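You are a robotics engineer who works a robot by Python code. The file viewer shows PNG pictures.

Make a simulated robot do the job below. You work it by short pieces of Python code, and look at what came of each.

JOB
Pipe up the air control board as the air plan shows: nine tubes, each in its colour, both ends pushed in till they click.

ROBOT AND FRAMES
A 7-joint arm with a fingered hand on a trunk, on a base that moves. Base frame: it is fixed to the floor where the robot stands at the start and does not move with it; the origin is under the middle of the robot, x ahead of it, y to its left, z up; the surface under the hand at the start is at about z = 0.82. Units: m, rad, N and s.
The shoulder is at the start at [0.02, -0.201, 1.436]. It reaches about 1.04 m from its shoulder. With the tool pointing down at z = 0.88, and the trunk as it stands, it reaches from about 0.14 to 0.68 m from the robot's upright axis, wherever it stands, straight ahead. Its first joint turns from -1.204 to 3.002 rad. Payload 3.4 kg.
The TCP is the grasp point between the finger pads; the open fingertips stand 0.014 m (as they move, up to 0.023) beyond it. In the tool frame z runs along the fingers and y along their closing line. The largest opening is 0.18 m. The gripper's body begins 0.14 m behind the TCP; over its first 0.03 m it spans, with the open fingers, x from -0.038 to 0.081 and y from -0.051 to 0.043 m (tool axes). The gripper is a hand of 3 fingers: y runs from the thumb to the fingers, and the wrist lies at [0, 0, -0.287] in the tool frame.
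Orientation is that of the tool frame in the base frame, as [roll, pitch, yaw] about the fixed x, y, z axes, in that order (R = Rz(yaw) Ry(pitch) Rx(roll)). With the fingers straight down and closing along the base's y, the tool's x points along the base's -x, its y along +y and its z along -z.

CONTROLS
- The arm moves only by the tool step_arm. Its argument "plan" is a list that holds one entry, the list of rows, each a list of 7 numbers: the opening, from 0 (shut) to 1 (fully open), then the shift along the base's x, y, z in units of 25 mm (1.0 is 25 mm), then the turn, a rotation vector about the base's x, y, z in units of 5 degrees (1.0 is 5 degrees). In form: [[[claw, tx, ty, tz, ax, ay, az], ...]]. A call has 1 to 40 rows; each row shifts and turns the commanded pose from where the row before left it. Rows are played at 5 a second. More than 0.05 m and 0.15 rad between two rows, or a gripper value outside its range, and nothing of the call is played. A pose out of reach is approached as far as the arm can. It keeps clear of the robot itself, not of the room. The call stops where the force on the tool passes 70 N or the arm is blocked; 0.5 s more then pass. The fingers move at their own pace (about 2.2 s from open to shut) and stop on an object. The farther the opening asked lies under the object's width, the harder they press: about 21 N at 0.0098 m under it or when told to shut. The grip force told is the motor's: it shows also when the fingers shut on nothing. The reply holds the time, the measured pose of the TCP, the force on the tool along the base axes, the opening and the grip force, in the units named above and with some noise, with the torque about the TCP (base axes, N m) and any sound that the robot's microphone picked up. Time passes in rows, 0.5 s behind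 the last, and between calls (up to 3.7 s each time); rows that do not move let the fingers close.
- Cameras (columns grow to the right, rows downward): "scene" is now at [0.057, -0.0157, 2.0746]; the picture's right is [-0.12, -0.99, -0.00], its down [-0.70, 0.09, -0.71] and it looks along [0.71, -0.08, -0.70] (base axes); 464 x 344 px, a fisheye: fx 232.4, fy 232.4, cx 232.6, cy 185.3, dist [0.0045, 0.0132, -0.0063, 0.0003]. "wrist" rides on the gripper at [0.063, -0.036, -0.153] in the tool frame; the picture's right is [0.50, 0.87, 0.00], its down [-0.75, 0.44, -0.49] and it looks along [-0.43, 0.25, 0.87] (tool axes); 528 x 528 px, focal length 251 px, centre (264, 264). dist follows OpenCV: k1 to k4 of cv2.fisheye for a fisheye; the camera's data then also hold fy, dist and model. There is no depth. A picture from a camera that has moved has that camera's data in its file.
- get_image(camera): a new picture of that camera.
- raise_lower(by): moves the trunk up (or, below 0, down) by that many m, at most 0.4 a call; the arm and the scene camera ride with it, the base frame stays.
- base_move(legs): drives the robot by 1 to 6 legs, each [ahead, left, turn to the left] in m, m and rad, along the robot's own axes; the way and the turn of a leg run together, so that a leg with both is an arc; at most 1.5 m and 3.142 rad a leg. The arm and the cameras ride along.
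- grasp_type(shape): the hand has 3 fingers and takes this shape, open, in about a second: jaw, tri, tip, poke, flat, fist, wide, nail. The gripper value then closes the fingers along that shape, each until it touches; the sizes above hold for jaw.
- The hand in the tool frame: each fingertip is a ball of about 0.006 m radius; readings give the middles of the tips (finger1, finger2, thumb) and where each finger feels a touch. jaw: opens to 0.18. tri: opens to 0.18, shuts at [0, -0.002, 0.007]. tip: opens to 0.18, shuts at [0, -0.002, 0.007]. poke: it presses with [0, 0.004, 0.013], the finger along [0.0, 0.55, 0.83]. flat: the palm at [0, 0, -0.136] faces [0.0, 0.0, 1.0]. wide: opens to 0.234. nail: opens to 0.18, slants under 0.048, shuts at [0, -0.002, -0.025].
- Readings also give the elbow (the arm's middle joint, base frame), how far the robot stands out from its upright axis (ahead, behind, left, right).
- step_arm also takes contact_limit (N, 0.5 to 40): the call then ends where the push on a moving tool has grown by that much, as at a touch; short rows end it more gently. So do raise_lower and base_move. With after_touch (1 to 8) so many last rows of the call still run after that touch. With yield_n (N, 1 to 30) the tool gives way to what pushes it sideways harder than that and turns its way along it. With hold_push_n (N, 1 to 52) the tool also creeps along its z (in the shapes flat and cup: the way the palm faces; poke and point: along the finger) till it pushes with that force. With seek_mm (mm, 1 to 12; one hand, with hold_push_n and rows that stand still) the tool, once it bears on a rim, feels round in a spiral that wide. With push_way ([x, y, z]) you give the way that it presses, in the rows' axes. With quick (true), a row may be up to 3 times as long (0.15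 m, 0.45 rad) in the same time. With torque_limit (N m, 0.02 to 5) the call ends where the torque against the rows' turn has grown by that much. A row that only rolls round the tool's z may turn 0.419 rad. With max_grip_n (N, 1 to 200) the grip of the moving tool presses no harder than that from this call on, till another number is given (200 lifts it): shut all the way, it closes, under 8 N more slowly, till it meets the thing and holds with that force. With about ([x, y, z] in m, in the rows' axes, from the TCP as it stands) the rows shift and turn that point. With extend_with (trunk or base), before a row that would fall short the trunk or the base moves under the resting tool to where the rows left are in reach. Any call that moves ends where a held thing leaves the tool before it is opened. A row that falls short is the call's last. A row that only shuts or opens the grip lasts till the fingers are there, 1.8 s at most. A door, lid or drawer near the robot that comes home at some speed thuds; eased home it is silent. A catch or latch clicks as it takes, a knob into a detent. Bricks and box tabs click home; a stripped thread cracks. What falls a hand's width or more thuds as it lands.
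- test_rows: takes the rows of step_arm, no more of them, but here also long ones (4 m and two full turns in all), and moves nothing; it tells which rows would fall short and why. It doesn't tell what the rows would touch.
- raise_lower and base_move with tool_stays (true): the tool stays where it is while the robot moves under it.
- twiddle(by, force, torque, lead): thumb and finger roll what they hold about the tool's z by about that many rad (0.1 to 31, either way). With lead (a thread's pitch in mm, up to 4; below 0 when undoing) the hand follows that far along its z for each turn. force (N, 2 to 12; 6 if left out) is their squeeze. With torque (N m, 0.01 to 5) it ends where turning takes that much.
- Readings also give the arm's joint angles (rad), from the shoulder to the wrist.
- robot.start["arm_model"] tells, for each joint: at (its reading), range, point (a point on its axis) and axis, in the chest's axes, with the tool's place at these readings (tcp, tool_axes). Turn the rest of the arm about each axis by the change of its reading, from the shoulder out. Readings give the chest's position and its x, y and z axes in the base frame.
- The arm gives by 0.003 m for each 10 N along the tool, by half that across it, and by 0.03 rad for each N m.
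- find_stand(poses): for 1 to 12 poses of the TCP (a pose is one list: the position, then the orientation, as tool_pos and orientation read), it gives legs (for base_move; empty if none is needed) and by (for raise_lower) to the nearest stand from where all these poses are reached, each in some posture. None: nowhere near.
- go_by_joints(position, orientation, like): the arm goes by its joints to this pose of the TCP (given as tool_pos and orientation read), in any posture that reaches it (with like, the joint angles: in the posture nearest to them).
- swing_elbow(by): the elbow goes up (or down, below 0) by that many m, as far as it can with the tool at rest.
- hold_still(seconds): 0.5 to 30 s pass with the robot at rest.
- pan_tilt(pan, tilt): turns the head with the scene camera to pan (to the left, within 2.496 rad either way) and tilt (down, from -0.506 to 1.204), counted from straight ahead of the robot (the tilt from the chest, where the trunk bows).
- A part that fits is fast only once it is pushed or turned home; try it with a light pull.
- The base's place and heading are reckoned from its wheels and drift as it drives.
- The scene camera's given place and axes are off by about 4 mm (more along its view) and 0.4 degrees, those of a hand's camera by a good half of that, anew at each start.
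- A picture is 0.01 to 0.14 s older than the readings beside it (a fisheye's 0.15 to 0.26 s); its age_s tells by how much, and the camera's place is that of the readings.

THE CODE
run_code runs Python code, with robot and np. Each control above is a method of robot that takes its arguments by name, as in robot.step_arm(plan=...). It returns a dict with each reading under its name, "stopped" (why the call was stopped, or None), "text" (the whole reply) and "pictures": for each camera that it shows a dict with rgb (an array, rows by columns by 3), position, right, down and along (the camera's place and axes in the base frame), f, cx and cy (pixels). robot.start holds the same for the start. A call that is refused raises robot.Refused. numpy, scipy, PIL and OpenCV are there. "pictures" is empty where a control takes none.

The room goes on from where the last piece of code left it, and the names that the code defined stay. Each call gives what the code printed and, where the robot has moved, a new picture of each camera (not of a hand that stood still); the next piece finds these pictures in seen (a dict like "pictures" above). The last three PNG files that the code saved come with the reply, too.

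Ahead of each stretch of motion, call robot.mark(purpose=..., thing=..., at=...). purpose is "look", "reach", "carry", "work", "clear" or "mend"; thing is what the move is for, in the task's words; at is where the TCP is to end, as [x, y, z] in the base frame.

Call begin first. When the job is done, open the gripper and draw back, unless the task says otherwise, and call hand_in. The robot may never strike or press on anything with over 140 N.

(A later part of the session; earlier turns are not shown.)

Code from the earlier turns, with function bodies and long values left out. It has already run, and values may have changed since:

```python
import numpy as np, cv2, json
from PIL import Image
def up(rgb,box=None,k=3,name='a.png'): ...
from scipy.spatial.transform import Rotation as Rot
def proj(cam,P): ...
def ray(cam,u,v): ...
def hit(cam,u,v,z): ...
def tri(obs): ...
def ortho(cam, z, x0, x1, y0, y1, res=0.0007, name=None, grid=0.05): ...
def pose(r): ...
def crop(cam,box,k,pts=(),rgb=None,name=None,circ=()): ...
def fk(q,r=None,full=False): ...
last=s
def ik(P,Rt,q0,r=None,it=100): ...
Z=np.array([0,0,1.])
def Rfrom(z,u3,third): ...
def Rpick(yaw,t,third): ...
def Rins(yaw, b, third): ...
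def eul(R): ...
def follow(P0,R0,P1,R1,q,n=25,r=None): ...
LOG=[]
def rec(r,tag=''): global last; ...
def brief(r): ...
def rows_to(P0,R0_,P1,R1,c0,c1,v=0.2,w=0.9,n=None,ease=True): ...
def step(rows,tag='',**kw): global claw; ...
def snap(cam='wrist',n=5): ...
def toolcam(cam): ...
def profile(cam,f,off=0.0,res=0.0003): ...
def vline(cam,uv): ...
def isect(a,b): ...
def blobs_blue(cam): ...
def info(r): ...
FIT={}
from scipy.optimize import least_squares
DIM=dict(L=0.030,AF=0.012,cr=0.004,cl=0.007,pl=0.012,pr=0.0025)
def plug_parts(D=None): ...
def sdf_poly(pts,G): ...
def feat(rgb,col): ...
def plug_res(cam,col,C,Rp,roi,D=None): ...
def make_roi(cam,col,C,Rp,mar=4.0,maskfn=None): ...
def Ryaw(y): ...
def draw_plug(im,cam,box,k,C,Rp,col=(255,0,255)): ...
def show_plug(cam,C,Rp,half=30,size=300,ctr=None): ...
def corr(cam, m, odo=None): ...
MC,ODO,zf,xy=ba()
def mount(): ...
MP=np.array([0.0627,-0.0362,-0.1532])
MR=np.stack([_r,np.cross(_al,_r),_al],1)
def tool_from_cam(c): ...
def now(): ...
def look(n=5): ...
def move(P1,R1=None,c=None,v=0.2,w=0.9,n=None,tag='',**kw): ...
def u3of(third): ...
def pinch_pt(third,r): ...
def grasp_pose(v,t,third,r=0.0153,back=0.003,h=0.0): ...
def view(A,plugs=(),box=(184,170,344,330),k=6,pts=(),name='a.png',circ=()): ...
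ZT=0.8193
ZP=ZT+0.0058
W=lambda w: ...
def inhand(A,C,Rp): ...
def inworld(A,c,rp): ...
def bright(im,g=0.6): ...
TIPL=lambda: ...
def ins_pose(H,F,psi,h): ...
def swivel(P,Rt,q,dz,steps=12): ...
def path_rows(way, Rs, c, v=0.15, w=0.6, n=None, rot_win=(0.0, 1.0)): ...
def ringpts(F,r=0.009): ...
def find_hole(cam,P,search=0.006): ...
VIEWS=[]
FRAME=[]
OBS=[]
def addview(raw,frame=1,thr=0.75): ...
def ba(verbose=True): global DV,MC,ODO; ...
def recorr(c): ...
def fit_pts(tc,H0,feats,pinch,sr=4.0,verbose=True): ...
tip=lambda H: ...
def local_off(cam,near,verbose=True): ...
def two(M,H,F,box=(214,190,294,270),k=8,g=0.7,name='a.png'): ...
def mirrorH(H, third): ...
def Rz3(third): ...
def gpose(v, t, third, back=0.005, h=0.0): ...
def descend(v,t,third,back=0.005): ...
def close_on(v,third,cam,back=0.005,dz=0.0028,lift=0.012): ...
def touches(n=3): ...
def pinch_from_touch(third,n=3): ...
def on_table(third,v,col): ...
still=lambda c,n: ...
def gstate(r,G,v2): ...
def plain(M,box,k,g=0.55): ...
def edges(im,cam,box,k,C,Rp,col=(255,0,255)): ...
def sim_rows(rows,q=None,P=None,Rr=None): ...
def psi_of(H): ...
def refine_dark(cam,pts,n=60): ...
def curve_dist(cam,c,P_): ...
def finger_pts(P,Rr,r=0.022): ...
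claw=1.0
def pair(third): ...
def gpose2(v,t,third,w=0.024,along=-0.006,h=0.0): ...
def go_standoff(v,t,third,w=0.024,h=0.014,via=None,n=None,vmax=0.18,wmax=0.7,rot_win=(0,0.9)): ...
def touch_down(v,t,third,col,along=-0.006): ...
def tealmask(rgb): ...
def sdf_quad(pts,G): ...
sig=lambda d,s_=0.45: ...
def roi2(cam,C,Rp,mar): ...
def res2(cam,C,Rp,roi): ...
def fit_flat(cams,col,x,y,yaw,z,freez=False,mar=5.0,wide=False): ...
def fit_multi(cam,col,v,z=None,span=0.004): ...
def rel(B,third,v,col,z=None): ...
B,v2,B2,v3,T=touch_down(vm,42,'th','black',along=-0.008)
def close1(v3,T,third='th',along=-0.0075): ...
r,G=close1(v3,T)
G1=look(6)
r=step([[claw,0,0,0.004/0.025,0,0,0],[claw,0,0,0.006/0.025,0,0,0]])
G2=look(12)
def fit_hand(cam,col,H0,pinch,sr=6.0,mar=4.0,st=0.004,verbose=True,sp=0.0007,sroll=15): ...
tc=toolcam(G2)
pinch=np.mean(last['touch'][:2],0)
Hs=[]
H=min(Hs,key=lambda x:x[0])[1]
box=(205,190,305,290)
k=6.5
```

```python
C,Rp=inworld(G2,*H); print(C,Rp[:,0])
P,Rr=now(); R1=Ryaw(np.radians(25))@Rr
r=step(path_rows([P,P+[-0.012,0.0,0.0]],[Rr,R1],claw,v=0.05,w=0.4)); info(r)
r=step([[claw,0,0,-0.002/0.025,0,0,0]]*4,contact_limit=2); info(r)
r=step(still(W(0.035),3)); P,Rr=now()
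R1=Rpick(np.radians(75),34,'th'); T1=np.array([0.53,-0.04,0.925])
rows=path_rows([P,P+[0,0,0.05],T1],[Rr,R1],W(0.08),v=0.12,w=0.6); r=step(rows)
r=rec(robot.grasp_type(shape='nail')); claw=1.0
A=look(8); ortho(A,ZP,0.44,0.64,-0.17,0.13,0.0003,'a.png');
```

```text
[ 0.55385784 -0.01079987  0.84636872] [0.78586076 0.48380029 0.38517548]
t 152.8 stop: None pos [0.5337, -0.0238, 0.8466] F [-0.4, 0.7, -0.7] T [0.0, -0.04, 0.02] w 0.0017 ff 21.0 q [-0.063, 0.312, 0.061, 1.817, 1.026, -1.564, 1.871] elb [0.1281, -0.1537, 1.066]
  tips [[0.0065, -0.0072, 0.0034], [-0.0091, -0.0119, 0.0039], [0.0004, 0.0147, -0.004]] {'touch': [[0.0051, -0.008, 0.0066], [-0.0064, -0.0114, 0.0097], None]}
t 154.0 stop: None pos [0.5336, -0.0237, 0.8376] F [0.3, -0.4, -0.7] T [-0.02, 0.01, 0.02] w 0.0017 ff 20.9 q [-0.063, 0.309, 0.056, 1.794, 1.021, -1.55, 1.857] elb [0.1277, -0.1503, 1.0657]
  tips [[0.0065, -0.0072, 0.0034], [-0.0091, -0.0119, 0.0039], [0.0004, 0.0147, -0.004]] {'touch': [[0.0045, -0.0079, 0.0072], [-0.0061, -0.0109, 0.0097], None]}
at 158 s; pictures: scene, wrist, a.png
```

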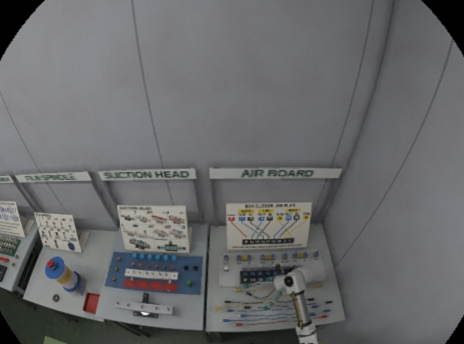

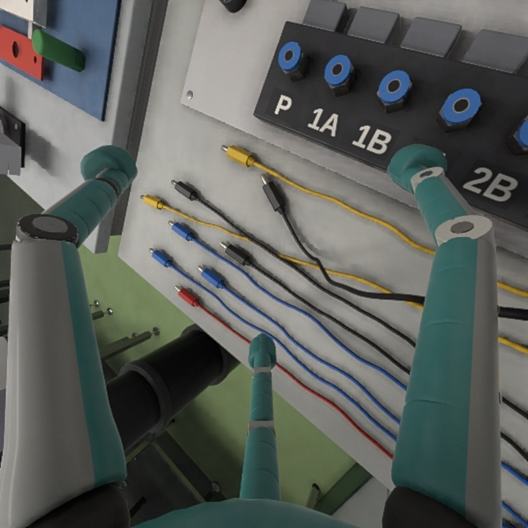

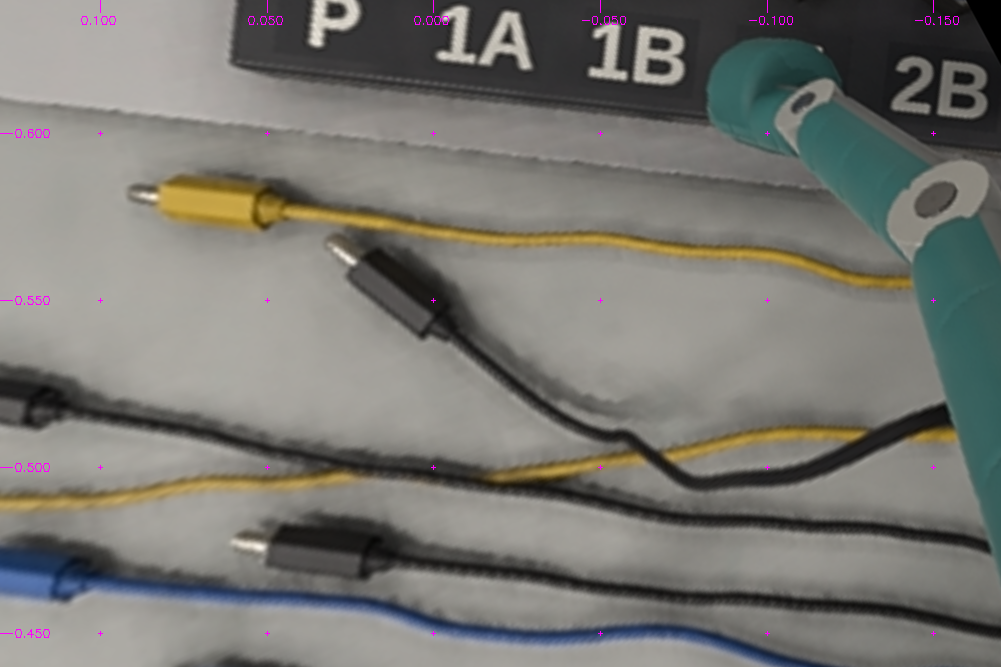

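```python
TZ=-0.025
def pinch_pt(third,r): return -0.5*r*u3of(third)+[0,0,TZ]
def gpose2(v,t,third,w=0.026,along=-0.0105,h=0.0):
    a=np.array([np.cos(v[2]),np.sin(v[2]),0]); Rt=Rpick(v[2],t,third); r=w/2+0.0062
    return np.array([v[0],v[1],ZT+0.0065+h])+a*along-Rt@pinch_pt(third,r),Rt
v,e=fit_multi(A,'black',np.array([0.5525,0.010,np.radians(48)])); print(v,np.degrees(v[2]),e)
robot.mark(purpose='reach',thing='black tube, left end',at=gpose2(v,29,'th')[0].tolist())
r=step([[W(0.026),0,0,0,0,0,0]]); r=go_standoff(v,29,'th',w=0.026,h=0.016,n=8); info(r)
B=look(6); v2,T=rel(B,'th',v,'black'); im1=view(B,[(v2[[0,1,3]],Ryaw(v2[2]))],box=(204,205,334,335),k=5,name=None)
B,v2,B2,v3,T=touch_down(v2,29,'th','black',along=-0.0105)
Image.fromarray(bright(np.hstack([im1,view(B2,[(v3[[0,1,3]],Ryaw(v3[2]))],box=(204,205,334,335),k=5,name=None)]),0.7)).save('a.png')
```

```text
[0.55228478 0.0101041  0.92088777 0.8251    ] 52.76298282774762 0.47363258186541773
min wall gap elbow 0.260 wrist 0.276 err 0.0002 min|q6| 1.42 end q [-0.11  0.13 -0.11  1.91  0.46 -1.42  2.38] elb [ 0.11 -0.08  1.05]
t 163.2 stop: None pos [0.5582, 0.0145, 0.8264] F [0.5, -0.2, -0.3] T [0.0, -0.03, 0.01] w 0.0257 ff 0.1 q [-0.106, 0.126, -0.103, 1.922, 0.471, -1.44, 2.375] elb [0.1073, -0.0818, 1.0516]
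  tips [[0.0163, 0.0098, -0.0249], [-0.017, 0.0101, -0.0245], [0.0005, -0.0193, -0.025]] {}
plug [0.5509 0.0102] 51.7 e 0.52 tips(al,lat,up) mm [[-11.1, -18.8, 18.1], [-12.0, 14.5, 17.8], [13.9, -2.4, 32.4]]
plug [0.5509 0.0102] 51.7 e 0.53 tips(al,lat,up) mm [[-11.1, -18.8, 18.1], [-12.0, 14.5, 17.8], [13.9, -2.4, 32.4]]
t 165.0 stop: stopped in row 7: the force on the tool changed by as much as was asked; the commanded pose now lies on the row's line, as far along as the tool got pos [0.5557, 0.0186, 0.8141] F [1.5, 1.2, 1.9] T [-0.01, 0.09, -0.01] w 0.0255 ff 0.0 q [-0.12, 0.106, -0.108, 1.901, 0.435, -1.4, 2.382] elb [0.1054, -0.0716, 1.0514]
  tips [[0.0163, 0.0098, -0.0249], [-0.0167, 0.0093, -0.0259], [0.0005, -0.0193, -0.025]] {'stopped in row 7': "the force on the tool changed by as much as was asked; the commanded pose now lies on the row's line, as far along as the tool got"}
plug [0.5508 0.0116] 51.8 e 0.71 tips(al,lat,up) mm [[-10.1, -16.0, 6.8], [-10.0, 17.0, 7.9], [15.4, -0.3, 21.0]]
at 165 s; pictures: scene, wrist, a.png
```

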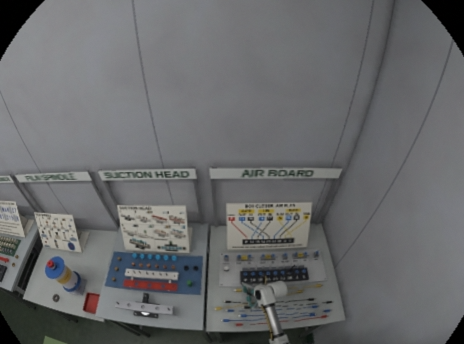

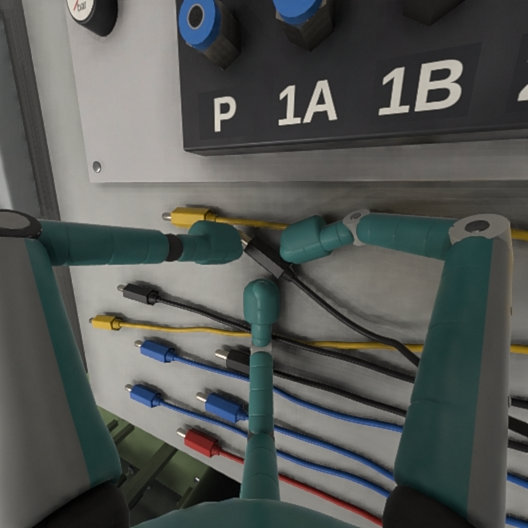

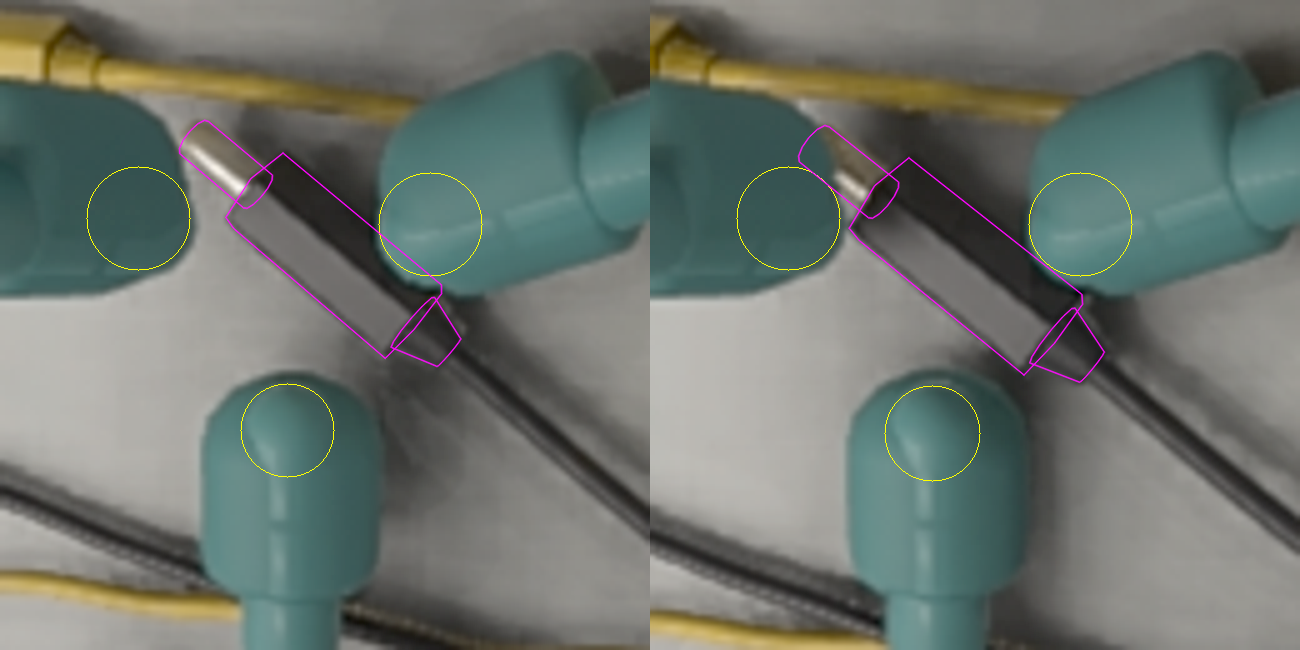

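```python
P,Rr=now(); piv=P+Rr@pinch_pt('th',0.017); R1=Rpick(v3[2]+np.radians(4),24,'th'); P1=piv-R1@pinch_pt('th',0.017)+np.array([np.cos(v3[2]),np.sin(v3[2]),0])*0.001
r=step(path_rows([P,P1],[Rr,R1],W(0.022),n=3))
r=step(still(claw,6),hold_push_n=4,push_way=[0,0,-1]); info(r)
B2=look(6); v3,T=rel(B2,'th',v3,'black'); gstate(r,B2,v3); view(B2,[(v3[[0,1,3]],Ryaw(v3[2]))],box=(204,205,334,335),k=5);
```

```text
t 167.5 stop: None pos [0.5554, 0.018, 0.8088] F [-1.3, 0.3, 4.5] T [-0.07, 0.09, 0.01] w 0.0221 ff 0.2 q [-0.07, 0.124, -0.161, 1.862, 0.398, -1.47, 2.375] elb [0.1242, -0.076, 1.05]
  tips [[0.0151, 0.0076, -0.025], [-0.0151, 0.0075, -0.0245], [0.0003, -0.0168, -0.025]] {'mean force': [-0.07, -0.26, 2.17], 'touch': [[0.0202, 0.0163, -0.0201], [-0.0205, 0.0162, -0.0198], [0.0009, -0.0138, -0.0192]]}
plug [0.5513 0.0113] 51.8 e 0.60 tips(al,lat,up) mm [[-6.2, -15.1, 1.6], [-7.9, 15.1, 1.1], [15.0, 1.2, 11.5]]
  tips [[-6.2, -15.1, 1.6], [-7.9, 15.1, 1.1], [15.0, 1.2, 11.5]] touch [[-11.8, -20.6, -6.3], [-14.3, 20.0, -6.8], [14.7, 0.6, 5.0]]
at 168 s; pictures: scene, wrist, a.png
```

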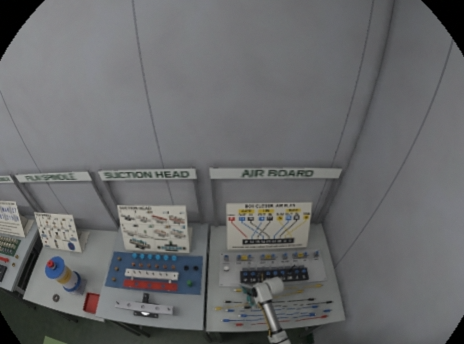

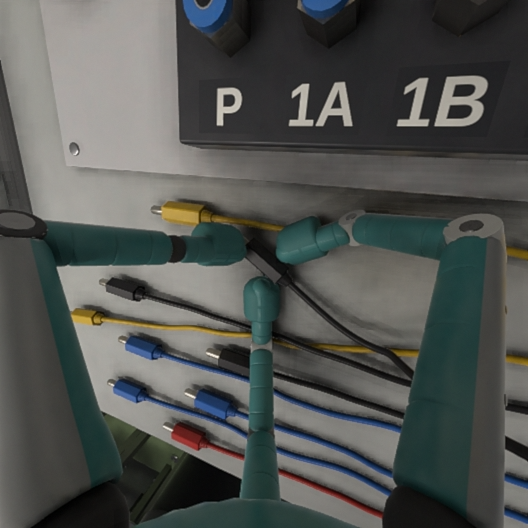

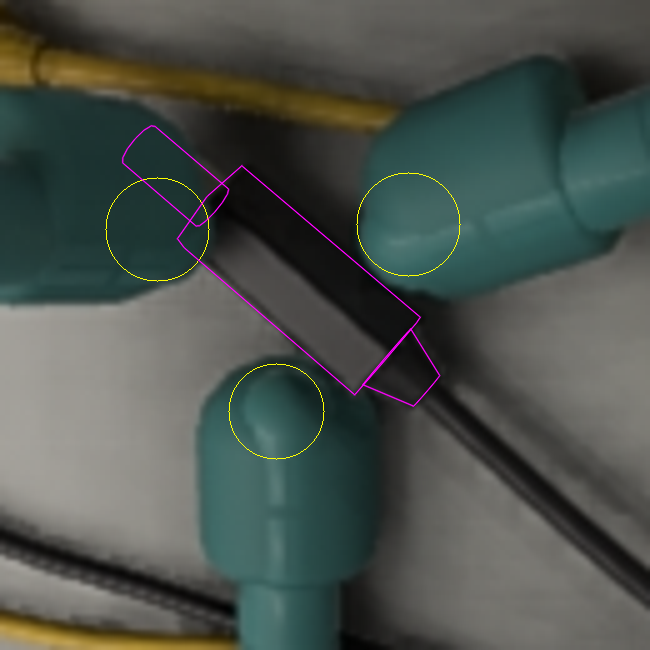

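```python
r=step(still(0.0,4),hold_push_n=3,push_way=[0,0,-1],max_grip_n=6); info(r); G=look(8); gstate(r,G,v3)
Image.fromarray(bright(np.hstack([view(G,[],box=(219,215,319,315),k=6.5,name=None),view(G,[(v3[[0,1,3]],Ryaw(v3[2]))],box=(219,215,319,315),k=6.5,name=None)]),0.7)).save('a.png')
```

```text
t 168.8 stop: None pos [0.5562, 0.0205, 0.8096] F [0.0, 0.5, 2.5] T [0.01, 0.02, 0.04] w 0.0144 ff 6.0 q [-0.07, 0.122, -0.161, 1.864, 0.4, -1.468, 2.374] elb [0.1242, -0.076, 1.05]
  tips [[0.0126, 0.0065, -0.0247], [-0.0113, 0.0061, -0.0255], [-0.0002, -0.0121, -0.0256]] {'mean force': [0.13, 0.21, 3.82], 'touch': [[0.0071, 0.0069, -0.0211], [-0.006, 0.007, -0.0209], [-0.001, -0.01, -0.0199]]}
  tips [[-3.1, -13.4, 4.6], [-4.7, 10.4, 5.4], [12.6, 0.5, 13.0]] touch [[-2.4, -7.9, 1.1], [-3.3, 5.2, 0.8], [12.9, 1.3, 6.9]]
at 169 s; pictures: scene, wrist, a.png
```

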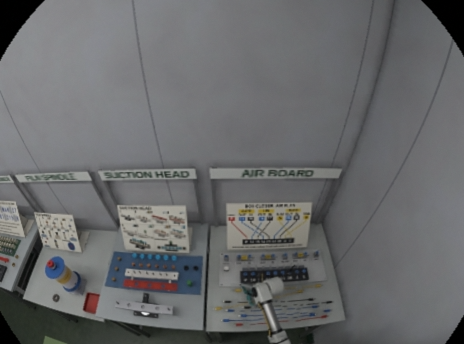

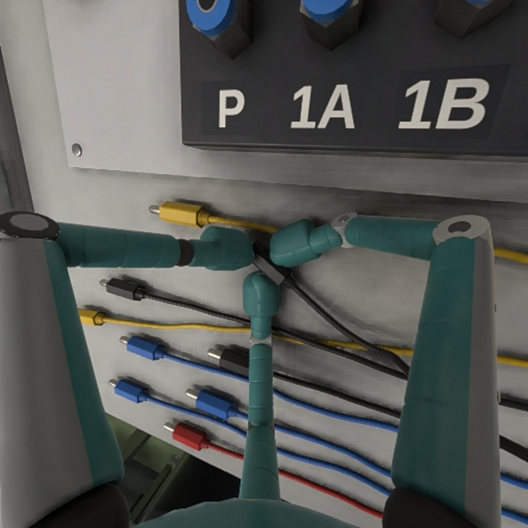

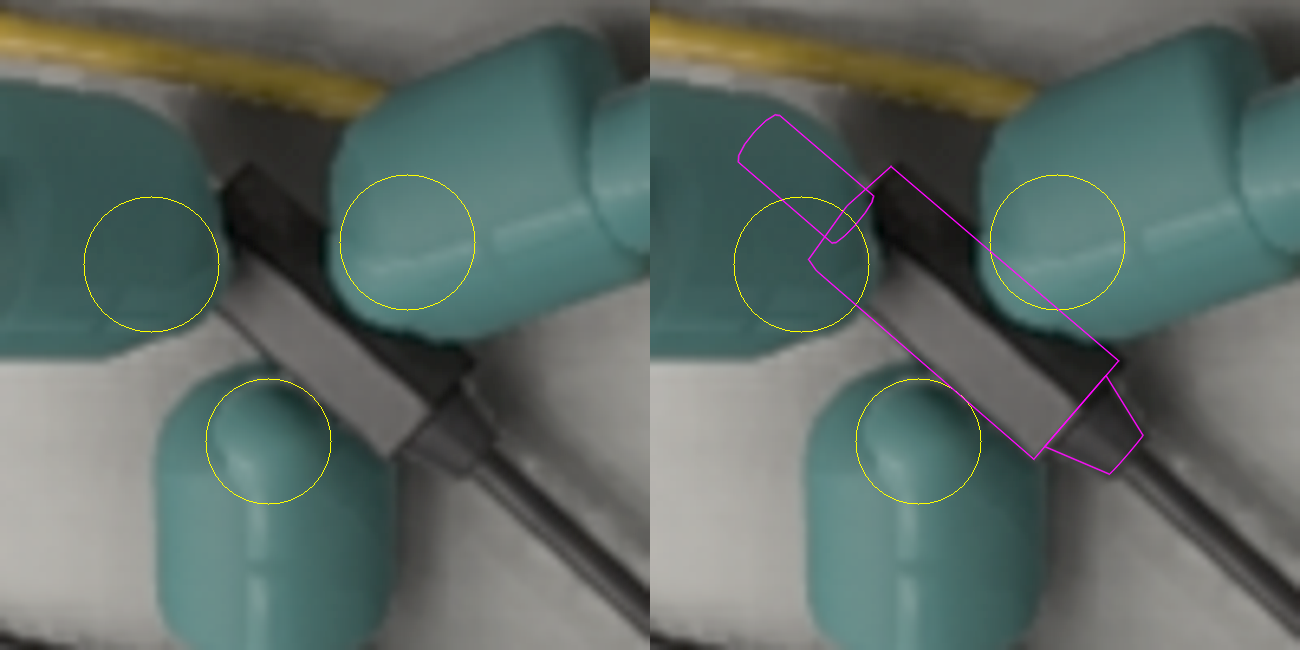

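```python
H0=inhand(G,v3[[0,1,3]],Ryaw(v3[2])); H0=fit_hand(G,'black',H0,np.mean(last['touch'][:2],0),sr=3)
robot.mark(purpose='carry',thing='black tube, left end to TUCK IN',at=(FIT['TI']+[0,0,0.03]).tolist())
r=step([[claw,0,0,0.004/0.025,0,0,0],[claw,0,0,0.007/0.025,0,0,0],[claw,0,0,0.008/0.025,0,0,0]]); info(r); G2=look(8)
def hview(G,H,box=(219,215,319,315),k=6.5,name='a.png',F=None):
    im=edges(plain(G,box,k,0.7),G,box,k,*inworld(G,*H))
    if F is not None:
        for P_ in ringpts(F,0.0095): u,v_=proj(G,P_); cv2.drawMarker(im,(int((u-box[0])*k),int((v_-box[1])*k)),(255,255,0),cv2.MARKER_CROSS,7,1)
    Image.fromarray(np.hstack([plain(G,box,k,0.7),im])).save(name)
def tplug(H): print('  touches in plug frame',[None if t is None else np.round(1000*(np.array(t)-H[0])@H[1],1).tolist() for t in last.get('touch',[])])
H=fit_hand(G2,'black',H0,np.mean(last['touch'][:2],0),sr=12); tplug(H); hview(G2,H)
```

```text
shift [-5.7  4.  -1.5] rot [24.3 32.2 15.3] n 1384 e 0.69 pinch [-0.8 -4.   5.2] axis [-0.302 -0.578  0.758] beta 40.7 tip [-12.8  -4.8  -0.1]
t 169.9 stop: None pos [0.5549, 0.0203, 0.8267] F [-0.7, -0.3, -0.6] T [-0.04, 0.0, 0.01] w 0.0138 ff 6.1 q [-0.072, 0.12, -0.157, 1.913, 0.396, -1.513, 2.389] elb [0.124, -0.072, 1.0508]
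  tips [[0.0126, 0.0065, -0.0247], [-0.0113, 0.0061, -0.0255], [-0.0002, -0.0121, -0.0256]] {'touch': [[0.0049, 0.0072, -0.0214], [-0.0059, 0.0067, -0.0207], [-0.0019, -0.0102, -0.0204]]}
shift [ 0.2  0.5 -8.3] rot [ 8.6 16.7 -7.5] n 1331 e 0.68 pinch [-4.2 -1.8 12.8] axis [-0.298 -0.298  0.907] beta 24.9 tip [-16.2   9.    7.7]
  touches in plug frame [[-6.2, -6.4, 14.8], [-2.2, 2.8, 10.9], [1.9, 4.5, 27.6]]
at 170 s; pictures: scene, wrist, a.png
```

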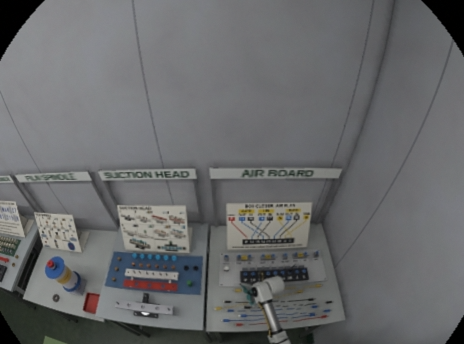

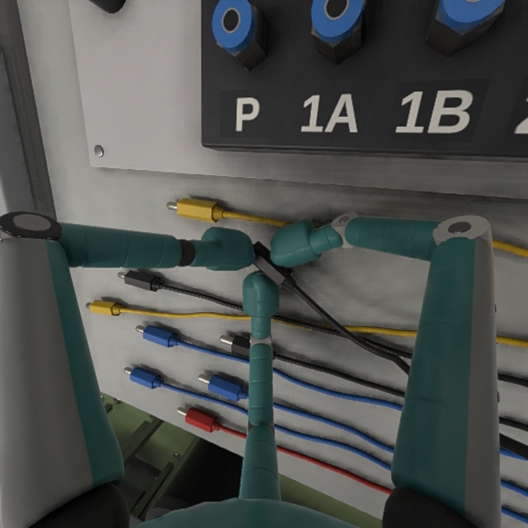

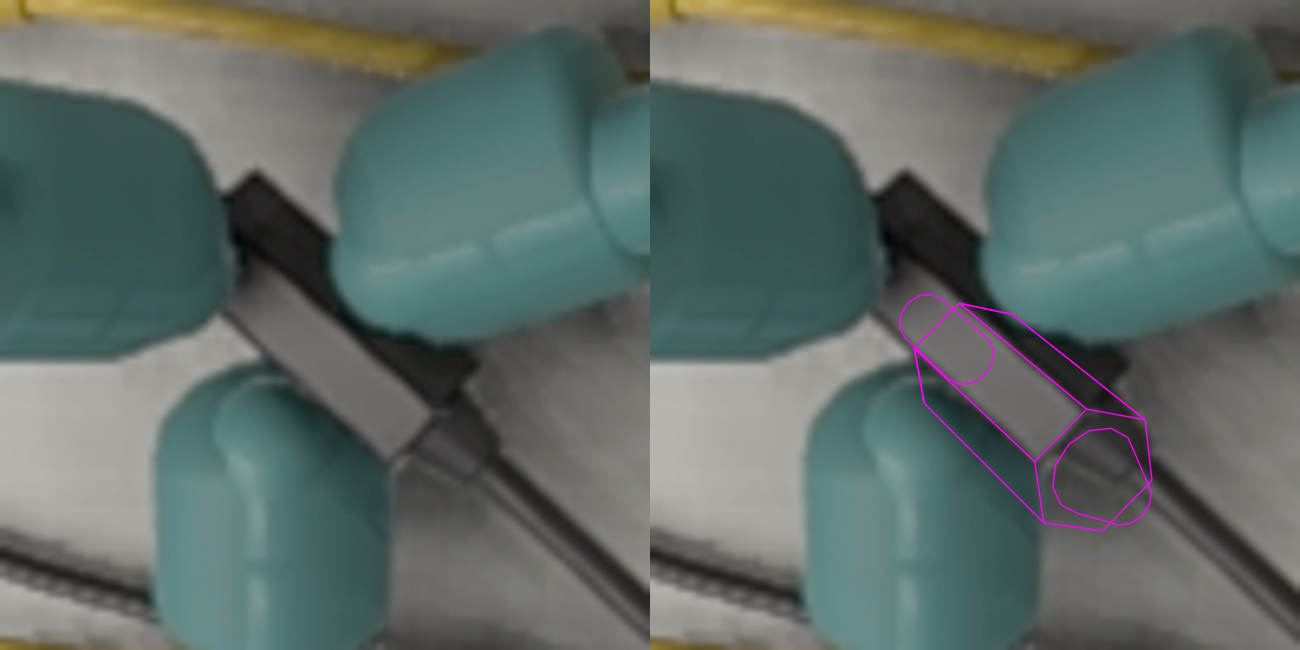

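```python
def finger_masks(cam):
    if 'fm' in cam: return cam['fm']
    t=tealmask(cam['rgb']); tc=toolcam(cam) if 'istool' not in cam else cam; yy,xx=np.mgrid[0:528,0:528]; G=np.stack([xx+.5,yy+.5],-1); ds=[]
    for f,tp in zip(['f1','f2','th'],cam['tips']):
        p=proj(tc,tp); q=proj(tc,tp+u3of(f)*0.04-Z*0.018); d=q-p; s_=np.clip(((G-p)@d)/(d@d),0,3); ds.append(np.linalg.norm(G-p-s_[...,None]*d,axis=-1))
    isb=(ds[1]<np.minimum(ds[0],ds[2])-3)
    front=cv2.dilate((t*(~isb)).astype(np.uint8),np.ones((3,3),np.uint8)); back=cv2.GaussianBlur(cv2.dilate((t*isb).astype(np.uint8),np.ones((2,2),np.uint8)).astype(np.float32),(0,0),0.8)
    cam['fm']=(front,back); return cam['fm']
def roi2(cam,C,Rp,mar):
    pp=plug_parts(); pts=proj(cam,np.vstack([pp['body'],pp['pin'],pp['cone']])@Rp.T+C)
    lo=np.clip(pts.min(0)-mar-1,0,527).astype(int); hi=np.clip(pts.max(0)+mar+2,0,527).astype(int)
    yy,xx=np.mgrid[lo[1]:hi[1],lo[0]:hi[0]]; G=np.stack([xx+.5,yy+.5],-1).reshape(-1,2); k=sdf_poly(pts,G)<mar
    front,back=finger_masks(cam); sl=(slice(lo[1],hi[1]),slice(lo[0],hi[0])); k&=front[sl].reshape(-1)==0
    im=np.sqrt(cam['rgb'][sl].reshape(-1,3).astype(float)); Y=np.stack([im.mean(1),1.5*(im[:,0]-im[:,2]),1.5*(im[:,1]-0.5*im[:,0]-0.5*im[:,2])],1)
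    return G[k],Y[k],back[sl].reshape(-1)[k]
soft=lambda r,f=0.7: r*np.sqrt(2/(1+np.sqrt(1+(r/f)**2)))
def fit_hand1(tc,H0,x,pinch,sr,mar,st,sp,sroll):
    sc=np.array([1e-3]*3+[0.02]*3); mk=lambda x:(H0[0]+H0[1]@x[:3],H0[1]@Rot.from_rotvec(x[3:]).as_matrix())
    for it in range(2):
        roi=roi2(tc,*mk(x),mar)
        def fn(w):
            y=x+w*sc; c,R_=mk(y)
            return np.r_[soft(res2(tc,c,R_,roi))*0.6,(R_.T@(pinch-c))[1:]/sp,y[:3]/st,y[3:]/np.radians([sroll,sr,sr])]
        o=least_squares(fn,np.zeros(6),max_nfev=25); x=x+o.x*sc
    return x,mk(x),np.sqrt(np.mean(o.fun[:-8]**2))/0.6,(o.fun[-8:]**2).sum()
def fit_hand(cam,col,H0,pinch,sr=6.0,mar=4.0,st=0.004,verbose=True,sp=0.0006,sroll=12,multi=True):
    finger_masks(cam); tc=toolcam(cam); tc['istool']=True
    x0=np.zeros(6); x0[1:3]=(H0[1].T@(pinch-H0[0]))[1:]; starts=[np.zeros(6)]
    if multi: starts+=[x0,x0+[0.002,0,0,0,0,0],x0+[-0.002,0,0,0,0,0]]+([x0+[0,0,0,0,np.radians(sr),0],x0+[0,0,0,0,np.radians(2*sr),0]] if sr>5 else [])
    out=[fit_hand1(tc,H0,x_.copy(),pinch,sr,mar,st,sp,sroll) for x_ in starts]
    x,Hn,e,pr=min(out,key=lambda o:o[2]**2*0.36*1000+o[3]); ax=Hn[1][:,0]
    if verbose: print('shift',np.round(x[:3]*1000,1),'rot',np.round(np.degrees(x[3:]),1),'e %.2f'%e,'pinch',np.round(1000*Hn[1].T@(pinch-Hn[0]),1),'axis',np.round(ax,3),'beta %.1f'%np.degrees(np.arccos(ax[2])),'tip',np.round(1000*tip(Hn),1))
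    return Hn
pt=lambda: np.mean(last['touch'][:2],0)
H0=inhand(G,v3[[0,1,3]],Ryaw(v3[2])); H=fit_hand(G2,'black',H0,pt()); tplug(H)
r=step(still(0.0,4),max_grip_n=13); info(r); G3=look(8); H=fit_hand(G3,'black',H,pt(),sr=10); tplug(H); hview(G3,H)
```

```text
shift [-1.4 -0.6  0.9] rot [0.1 4.8 1.1] e 0.40 pinch [-1.6  0.4  0. ] axis [ 0.048 -0.873  0.485] beta 61.0 tip [  1.2 -17.   -7.7]
  touches in plug frame [[-1.7, -5.1, 0.3], [-1.4, 5.8, -0.2], [13.6, 2.6, 7.7]]
t 170.7 stop: None pos [0.5551, 0.0204, 0.8267] F [-0.8, -0.5, -0.8] T [-0.01, 0.02, 0.03] w 0.0122 ff 13.4 q [-0.07, 0.12, -0.157, 1.911, 0.398, -1.513, 2.389] elb [0.124, -0.072, 1.0508]
  tips [[0.0126, 0.0065, -0.0247], [-0.0108, 0.0053, -0.0265], [-0.0007, -0.0099, -0.0271]] {'mean force': [-0.24, -0.13, -0.21], 'touch': [[0.0077, 0.0068, -0.0204], [-0.0061, 0.0068, -0.0213], [-0.0012, -0.0081, -0.0201]]}
shift [-2.4 -0.5  0.4] rot [-0.3  3.2  3.9] e 0.42 pinch [ 1.1 -0.5 -0.4] axis [-0.021 -0.846  0.533] beta 57.8 tip [ -0.2 -14.3  -8. ]
  touches in plug frame [[1.2, -7.4, -0.7], [1.0, 6.4, -0.1], [14.2, 1.3, 6.9]]
at 171 s; pictures: scene, wrist, a.png
```

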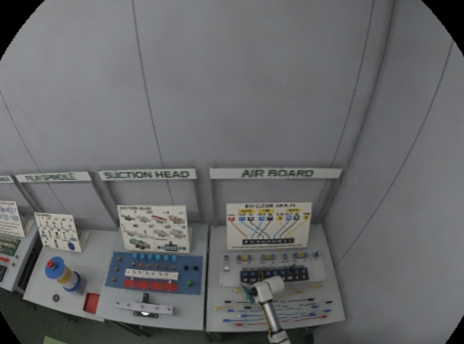

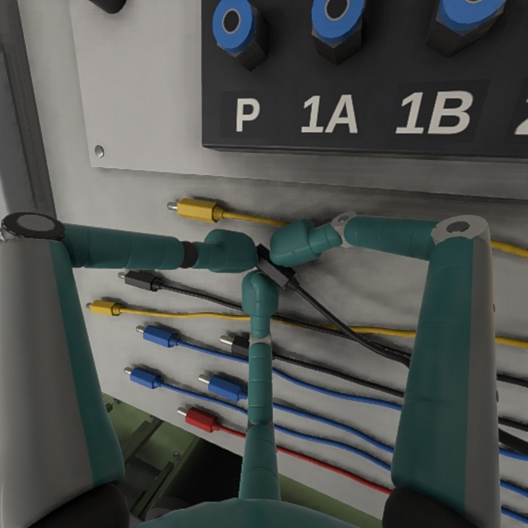

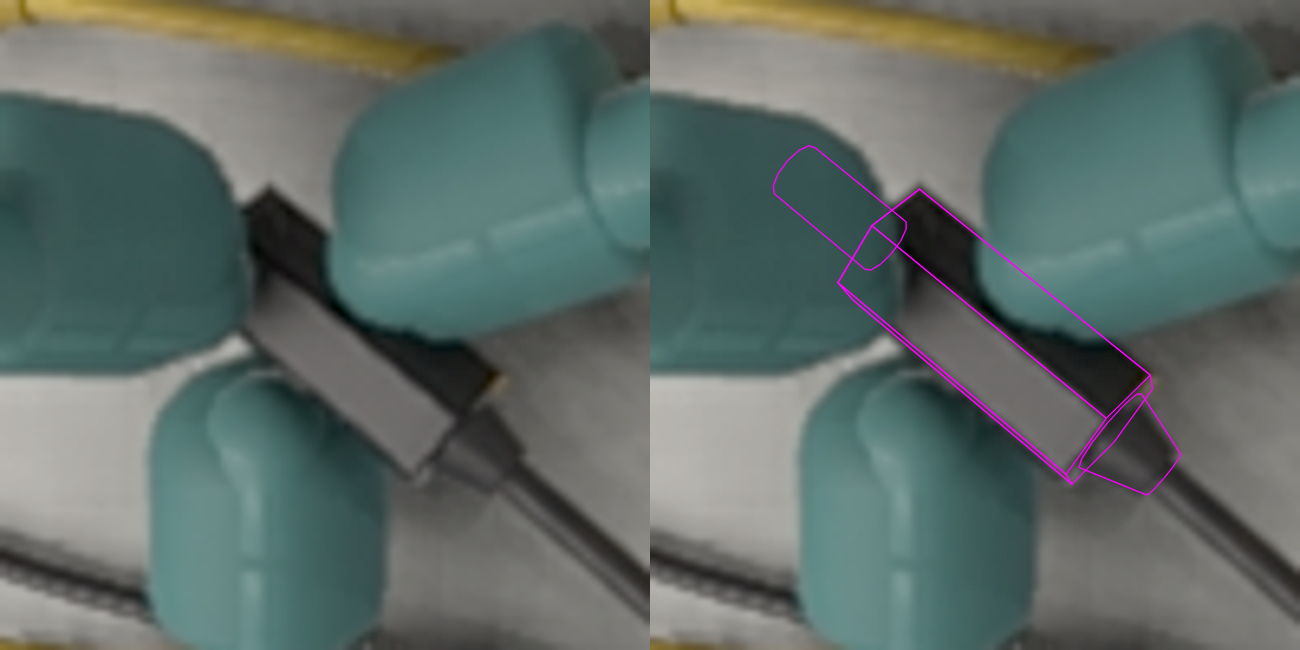

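```python
P,Rr=now(); Pi,Ri=ins_pose(H,FIT['TI'],3,0.03)
print({k:np.round(v_,3).tolist() for k,v_ in dict(tcp=Pi).items()})
rows=path_rows([P,P+[-0.01,-0.02,0.16],[0.50,-0.20,1.06],[0.56,-0.40,1.02],Pi+[-0.05,-0.01,0.06],Pi],[Rr,Ri],claw,v=0.16,rot_win=(0.05,0.7)); print(len(rows)); o=sim_rows(rows); print([np.round(x[2],2).tolist() for x in o[::4]]); print([round(x[0][5],2) for x in o[::3]])
```

```text
{'tcp': [0.746, -0.36, 0.905]}
40
min wall gap elbow 0.036 wrist 0.074 err 0.0001 min|q6| 0.03 end q [ 0.14  0.98 -0.64  1.28  0.09 -0.03  1.  ] elb [ 0.17 -0.34  1.21]
[[0.13, -0.08, 1.05], [0.13, -0.1, 1.05], [0.12, -0.15, 1.07], [0.1, -0.22, 1.1], [0.06, -0.3, 1.16], [0.02, -0.35, 1.24], [0.01, -0.37, 1.28], [0.05, -0.38, 1.27], [0.11, -0.37, 1.25], [0.15, -0.36, 1.22]]
[np.float64(-1.53), np.float64(-1.59), np.float64(-1.65), np.float64(-1.66), np.float64(-1.59), np.float64(-1.39), np.float64(-1.08), np.float64(-0.73), np.float64(-0.42), np.float64(-0.18), np.float64(-0.12), np.float64(-0.08), np.float64(-0.05), np.float64(-0.03)]
at 171 s; pictures: none, as the robot has not moved
```

```python
def path2(way,Rs,c,v=0.16,w=0.65,n=None,roll_win=(0.05,0.55),swing_win=(0.3,0.95),roll_add=0):
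    way=np.array(way,float); u=np.linspace(0,1,200); pts=way[None].repeat(200,0)
    while pts.shape[1]>1: pts=pts[:,:-1]*(1-u[:,None,None])+pts[:,1:]*u[:,None,None]
    pts=pts[:,0]; sl=np.r_[0,np.cumsum(np.linalg.norm(np.diff(pts,axis=0),axis=1))]
    z0,z1=Rs[0][:,2],Rs[1][:,2]; ax=np.cross(z0,z1); sw=ax/max(np.linalg.norm(ax),1e-9)*np.arctan2(np.linalg.norm(ax),z0@z1)
    roll=Rot.from_matrix((Rot.from_rotvec(sw).as_matrix()@Rs[0]).T@Rs[1]).as_rotvec()[2]+roll_add
    ez=lambda t:0.5*t+0.5*(3*t**2-2*t**3); win=lambda t,w_:ez(np.clip((t-w_[0])/(w_[1]-w_[0]),0,1))
    n0=n or int(max(3,np.ceil(sl[-1]/v/0.2*1.25)))
    for n in range(n0,200):
        t=np.linspace(0,1,n+1); Q=np.stack([np.interp(ez(t)*sl[-1],sl,pts[:,i]) for i in range(3)],1)
        Rr=[Rot.from_rotvec(sw*a_).as_matrix()@Rs[0]@Ryaw(roll*b_) for a_,b_ in zip(win(t,swing_win),win(t,roll_win))]
        dr=np.array([Rot.from_matrix(Rr[i+1]@Rr[i].T).as_rotvec() for i in range(n)])
        if np.linalg.norm(dr,axis=1).max()<min(0.148,w*0.2*1.15): break
    return [[float(c)]+[float(x) for x in (Q[i+1]-Q[i])/0.025]+[float(x) for x in np.degrees(dr[i])/5] for i in range(n)]
def run(rows,**kw):
    for i in range(0,len(rows),40):
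        r=step(rows[i:i+40],**kw)
        if r['stopped']: break
    return r
for psi in (3,-12):
  for rw,sw in [((0.05,0.55),(0.3,0.95)),((0.05,0.6),(0.55,1.0))]:
    Pi,Ri=ins_pose(H,FIT['TI'],psi,0.03)
    rows=path2([P,P+[-0.01,-0.02,0.14],[0.52,-0.20,1.0],[0.58,-0.40,0.99],Pi+[-0.05,-0.01,0.06],Pi],[Rr,Ri],claw,roll_win=rw,swing_win=sw); print(psi,len(rows),end=' '); o=sim_rows(rows)
```

```text
3 41 min wall gap elbow 0.061 wrist 0.062 err 0.0002 min|q6| 0.46 end q [ 0.03  0.69 -0.06  1.43  0.91 -0.46 -0.23] elb [ 0.16 -0.28  1.14]
3 37 min wall gap elbow 0.063 wrist 0.043 err 0.0001 min|q6| 0.54 end q [ 0.04  0.62  0.03  1.43  0.92 -0.54 -0.33] elb [ 0.16 -0.26  1.12]
-12 37 min wall gap elbow 0.072 wrist 0.111 err 0.0002 min|q6| 0.50 end q [ 0.02  0.5  -0.01  1.45  0.26 -0.5   0.32] elb [ 0.16 -0.22  1.1 ]
-12 34 min wall gap elbow 0.072 wrist 0.071 err 0.0002 min|q6| 0.53 end q [ 0.03  0.45  0.05  1.46  0.29 -0.53  0.21] elb [ 0.16 -0.21  1.09]
at 171 s; pictures: none, as the robot has not moved
```

```python
Pi,Ri=ins_pose(H,FIT['TI'],0,0.03)
rows=path2([P,P+[-0.01,-0.02,0.14],[0.54,-0.20,1.0],[0.60,-0.385,0.99],Pi+[-0.05,-0.005,0.06],Pi],[Rr,Ri],claw,roll_win=(0.05,0.6),swing_win=(0.4,0.97)); sim_rows(rows); print(len(rows),robot.test_rows(plan=[rows[:40]])['text'][:60])
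r=run(rows,max_grip_n=9); info(r)
M2=look(12); H=fit_hand(M2,'black',H,pt(),sr=6); tplug(H); off=local_off(M2,FIT['TI']); hview(M2,H,box=(199,185,329,315),k=5,F=FIT['TI']+off)
```

```text
min wall gap elbow 0.070 wrist 0.072 err 0.0002 min|q6| 0.50 end q [ 0.03  0.62 -0.    1.45  0.78 -0.5  -0.17] elb [ 0.16 -0.26  1.12]
36 every row is in reach
fingertips at the last pose, as now be
t 178.5 stop: None pos [0.7447, -0.3657, 0.9064] F [0.2, -0.4, 0.9] T [-0.02, -0.03, -0.01] w 0.0111 ff 9.1 q [0.009, 0.614, 0.014, 1.473, 0.766, -0.503, -0.157] elb [0.1555, -0.2574, 1.1195]
  tips [[0.0103, 0.0063, -0.0243], [-0.0115, 0.0057, -0.025], [-0.0002, -0.0093, -0.0256]] {'touch': [[0.0054, 0.0082, -0.0214], [-0.0055, 0.007, -0.0204], [-0.001, -0.0066, -0.0214]]}
shift [ 0.   0.6 -0.2] rot [ 5.3  0.8 -2.5] e 0.43 pinch [ 0.5 -0.3 -0.5] axis [ 0.022 -0.837  0.546] beta 56.9 tip [  0.2 -14.   -7.4]
  touches in plug frame [[-0.2, -5.8, 0.1], [1.1, 5.1, -1.1], [12.1, 1.7, 7.5]]
  TO [-2.3 -0. ] 0.92;  TI [-2.1  0.6] 0.92;  VAC [-1.5  3. ] 0.92;
at 179 s; pictures: scene, wrist, a.png
```

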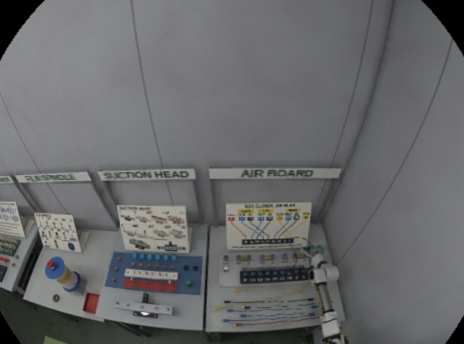

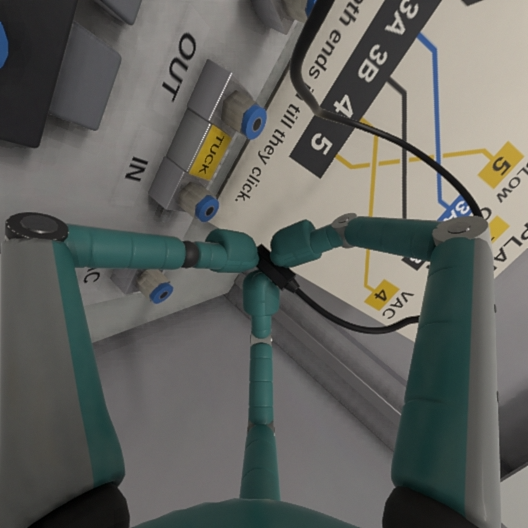

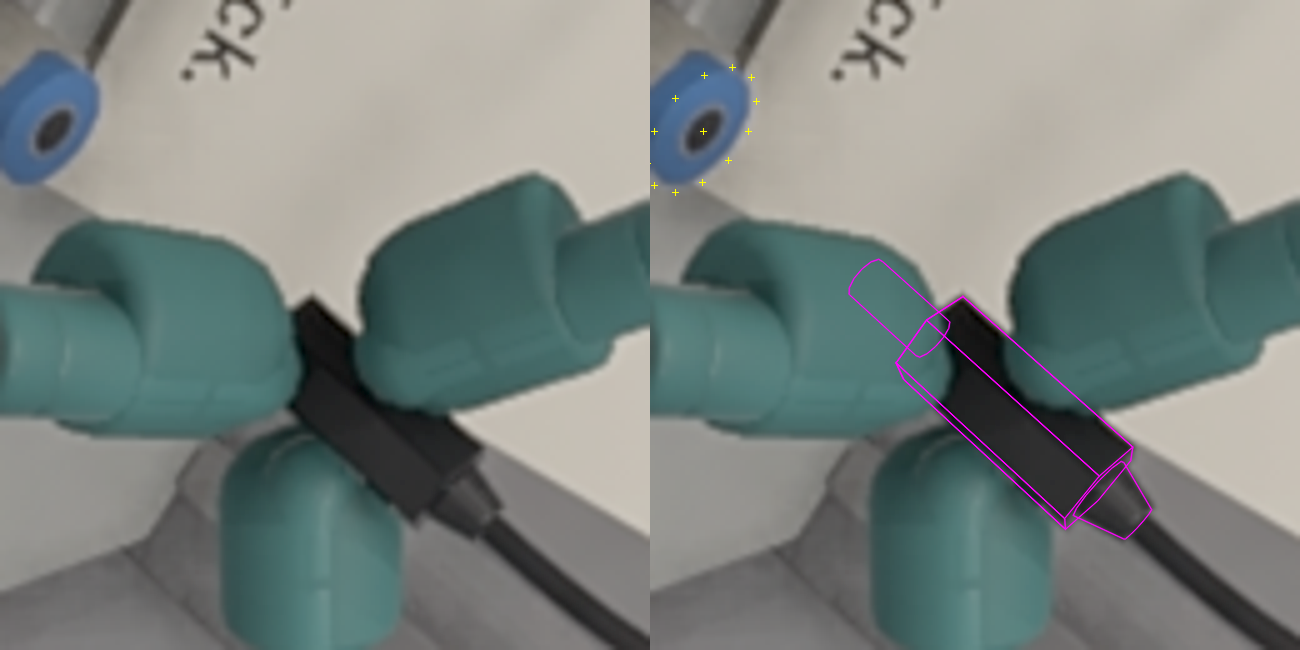

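```python
HN=np.array([[np.cos(a_),np.sin(a_)] for a_ in np.radians(np.arange(30,390,60))])
def hexsd(p): return (p[...,1:]@HN.T).max(-1)-DIM['AF']/2
def fit_hand1(tc,H0,x,tch,sr,mar,st,sp,sroll,third='th'):
    sc=np.array([1e-3]*3+[0.02]*3); mk=lambda x:(H0[0]+H0[1]@x[:3],H0[1]@Rot.from_rotvec(x[3:]).as_matrix()); pi=pair(third)
    for it in range(2):
        roi=roi2(tc,*mk(x),mar)
        def fn(w):
            y=x+w*sc; c,R_=mk(y); p=(tch-c)@R_; m=p[pi].mean(0)
            return np.r_[soft(res2(tc,c,R_,roi))*0.6,(hexsd(p)-TB)/sp,m[1]/0.0008,(m[2]+0.001)/0.0012,y[:3]/st,y[3:]/np.radians([sroll,sr,sr])]
        o=least_squares(fn,np.zeros(6),max_nfev=25); x=x+o.x*sc
    return x,mk(x),np.sqrt(np.mean(o.fun[:-11]**2))/0.6,(o.fun[-11:]**2).sum()
TB=0.0
def fit_hand(cam,H0,tch=None,sr=6.0,mar=4.0,st=0.004,verbose=True,sp=0.0007,sroll=12,multi=True,third='th'):
    tch=np.array(last['touch']) if tch is None else tch
    finger_masks(cam); tc=toolcam(cam); tc['istool']=True
    x0=np.zeros(6); x0[1:3]=(H0[1].T@(tch[pair(third)].mean(0)-H0[0]))[1:]+[0,0.001]; starts=[np.zeros(6)]
    if multi: starts+=[x0,x0+[0.002,0,0,0,0,0],x0+[-0.002,0,0,0,0,0]]+([x0+[0,0,0,0,np.radians(sr),0],x0+[0,0,0,0,np.radians(2*sr),0]] if sr>5 else [])
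    out=[fit_hand1(tc,H0,x_.copy(),tch,sr,mar,st,sp,sroll,third) for x_ in starts]
    x,Hn,e,pr=min(out,key=lambda o:o[2]**2*0.36*1000+o[3]); ax=Hn[1][:,0]
    if verbose: print('shift',np.round(x[:3]*1000,1),'rot',np.round(np.degrees(x[3:]),1),'e %.2f'%e,'axis',np.round(ax,3),'beta %.1f'%np.degrees(np.arccos(ax[2])),'tip',np.round(1000*tip(Hn),1),'touch',np.round(1000*(tch-Hn[0])@Hn[1],1).tolist())
    return Hn
tl=[np.array(r_['touch']) for t_,r_ in LOG[-4:]]
H0=inhand(G,v3[[0,1,3]],Ryaw(v3[2])); print('table: axis',np.round(H0[1][:,0],3),'tip',np.round(1000*tip(H0),1))
fit_hand(G,H0,tl[0]); fit_hand(G2,H0,(tl[0]+tl[1])/2); fit_hand(G3,H,tl[2]); H=fit_hand(M2,H,tl[3])
# free fit of plug size and table height on the two on-table views
for z in (ZP-0.002,ZP,ZP+0.002,ZP+0.004): print(z,[round(fit_flat([c],'black',*v3[:3],z,mar=4)[1],3) for c in (B,G)])
```

```text
table: axis [ 0.069 -0.91   0.409] tip [  1.2 -18.9  -8.3]
shift [-0.9 -1.3  1.8] rot [-3.6  3.9  2.1] e 0.38 axis [ 0.034 -0.881  0.472] beta 61.8 tip [  1.6 -18.   -8.7] touch [[-1.7, -6.4, -1.2], [-2.1, 6.7, -0.7], [13.5, 1.8, 6.2]]
shift [-1.2 -0.8  1.2] rot [-0.  -0.2 -1.3] e 0.40 axis [ 0.091 -0.91   0.404] beta 66.1 tip [  2.5 -18.2 -10. ] touch [[-1.3, -6.0, 0.0], [-2.1, 5.9, -0.4], [14.0, 2.9, 5.9]]
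shift [-0.2 -0.9  1.1] rot [-4.8 -0.1  2.7] e 0.42 axis [-0.026 -0.84   0.542] beta 57.2 tip [ -0.  -14.4  -8.6] touch [[1.5, -7.1, -1.5], [1.3, 6.7, -0.9], [14.4, 1.6, 6.2]]
shift [-0.3 -0.4  1.2] rot [0.3 0.4 0.2] e 0.43 axis [ 0.017 -0.834  0.552] beta 56.5 tip [  0.6 -14.3  -8.5] touch [[0.1, -5.4, -1.1], [1.5, 5.5, -2.4], [12.3, 2.1, 6.4]]
0.8231 [0.489, 0.481]
0.8251000000000001 [0.488, 0.483]
0.8271000000000001 [0.494, 0.495]
0.8291000000000001 [0.508, 0.499]
at 179 s; pictures: none, as the robot has not moved
```

```python
def cam_from_read(raw,P,Rr):
    c=dict(raw); c['position']=P+Rr@MP; c['right'],c['down'],c['along']=(Rr@MR).T; c['tool']=(P,Rr); return c
ent=[r_ for t_,r_ in LOG if 'tool_pos' in r_]
for wi,raw in enumerate(VIEWS):
    if FRAME[wi]==0: continue
    Pc,Rc=tool_from_cam(raw); cand=[r_ for r_ in ent if np.allclose(r_['fingertips'],raw['tips'])]
    r_=min(cand,key=lambda r_:np.linalg.norm(np.array(r_['tool_pos'])-Pc)); P,Rr=pose(r_); ob=[o for o in OBS if o[0]==wi]
    if len(ob)<2: continue
    f=lambda c: np.round(1000*np.mean([hit(corr(c,MC),*uv,FIT[k][2])-FIT[k] for _,k,uv in ob if np.linalg.norm(FIT[k]-Pc)<0.3],0)[:2],1)
    print(wi,r_['time_s'],len(ob),'cam',f(raw),'read',f(cam_from_read(raw,P,Rr)),'dpos',np.round(1000*(Pc-P),1),'drot',np.round(1000*Rot.from_matrix(Rc@Rr.T).as_rotvec(),1))
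```

```text
2 8.1 15 cam [-0.2  0.2] read [ 0.6 -0.1] dpos [-0.4  0.2 -0.9] drot [ 0.2 -0.6 -0.2]
3 9.7 8 cam [0.6 0.1] read [-0.6 -1.3] dpos [ 2.1  1.  -0.9] drot [ 0.7 -0.4  1. ]
8 25.2 3 cam [-1.  -0.5] read [-0.9 -2.1] dpos [-0.3  1.4  0.4] drot [1.  1.6 0.4]
9 27.7 6 cam [ 0.7 -0.2] read [ 0.6 -2.9] dpos [ 0.2  2.6 -0.2] drot [ 1.4 -0.6 -0.5]
10 29.0 4 cam [-1.5 -0.7] read [-1.5 -0.6] dpos [ 1.1 -0.7 -0.7] drot [1.4 1.5 1.7]
11 31.5 6 cam [-0.7  0.5] read [ 0.4 -3.2] dpos [-0.2  3.1 -0.7] drot [ 2.5 -0.1  0.2]
12 33.7 6 cam [ 1.6 -0.7] read [-1.8 -1.8] dpos [0.8 1.6 1.5] drot [ 3.2 -0.8  3.1]
13 35.6 5 cam [-1.4 -0.4] read [-0.9 -1.9] dpos [ 1.3  0.5 -1.3] drot [ 0.7 -1.   0.7]
14 37.1 2 cam [-0.1 -0.9] read [-1.9 -1.2] dpos [-0.2  0.8  1.3] drot [-1.2 -2.3 -1.3]
15 39.3 6 cam [-1.1  0.6] read [-0.3 -2.5] dpos [ 1.9  1.9 -1.8] drot [ 1.9  0.3 -0.1]
16 77.1 6 cam [-1.1 -0.5] read [-1.2 -1. ] dpos [-0.1  0.5  0.5] drot [-0.8  0.9 -2.2]
17 86.6 8 cam [-0.1  0.1] read [-0.1 -1.9] dpos [ 0.6  2.6 -1.2] drot [-0.1  1.  -0.4]
at 179 s; pictures: none, as the robot has not moved
```

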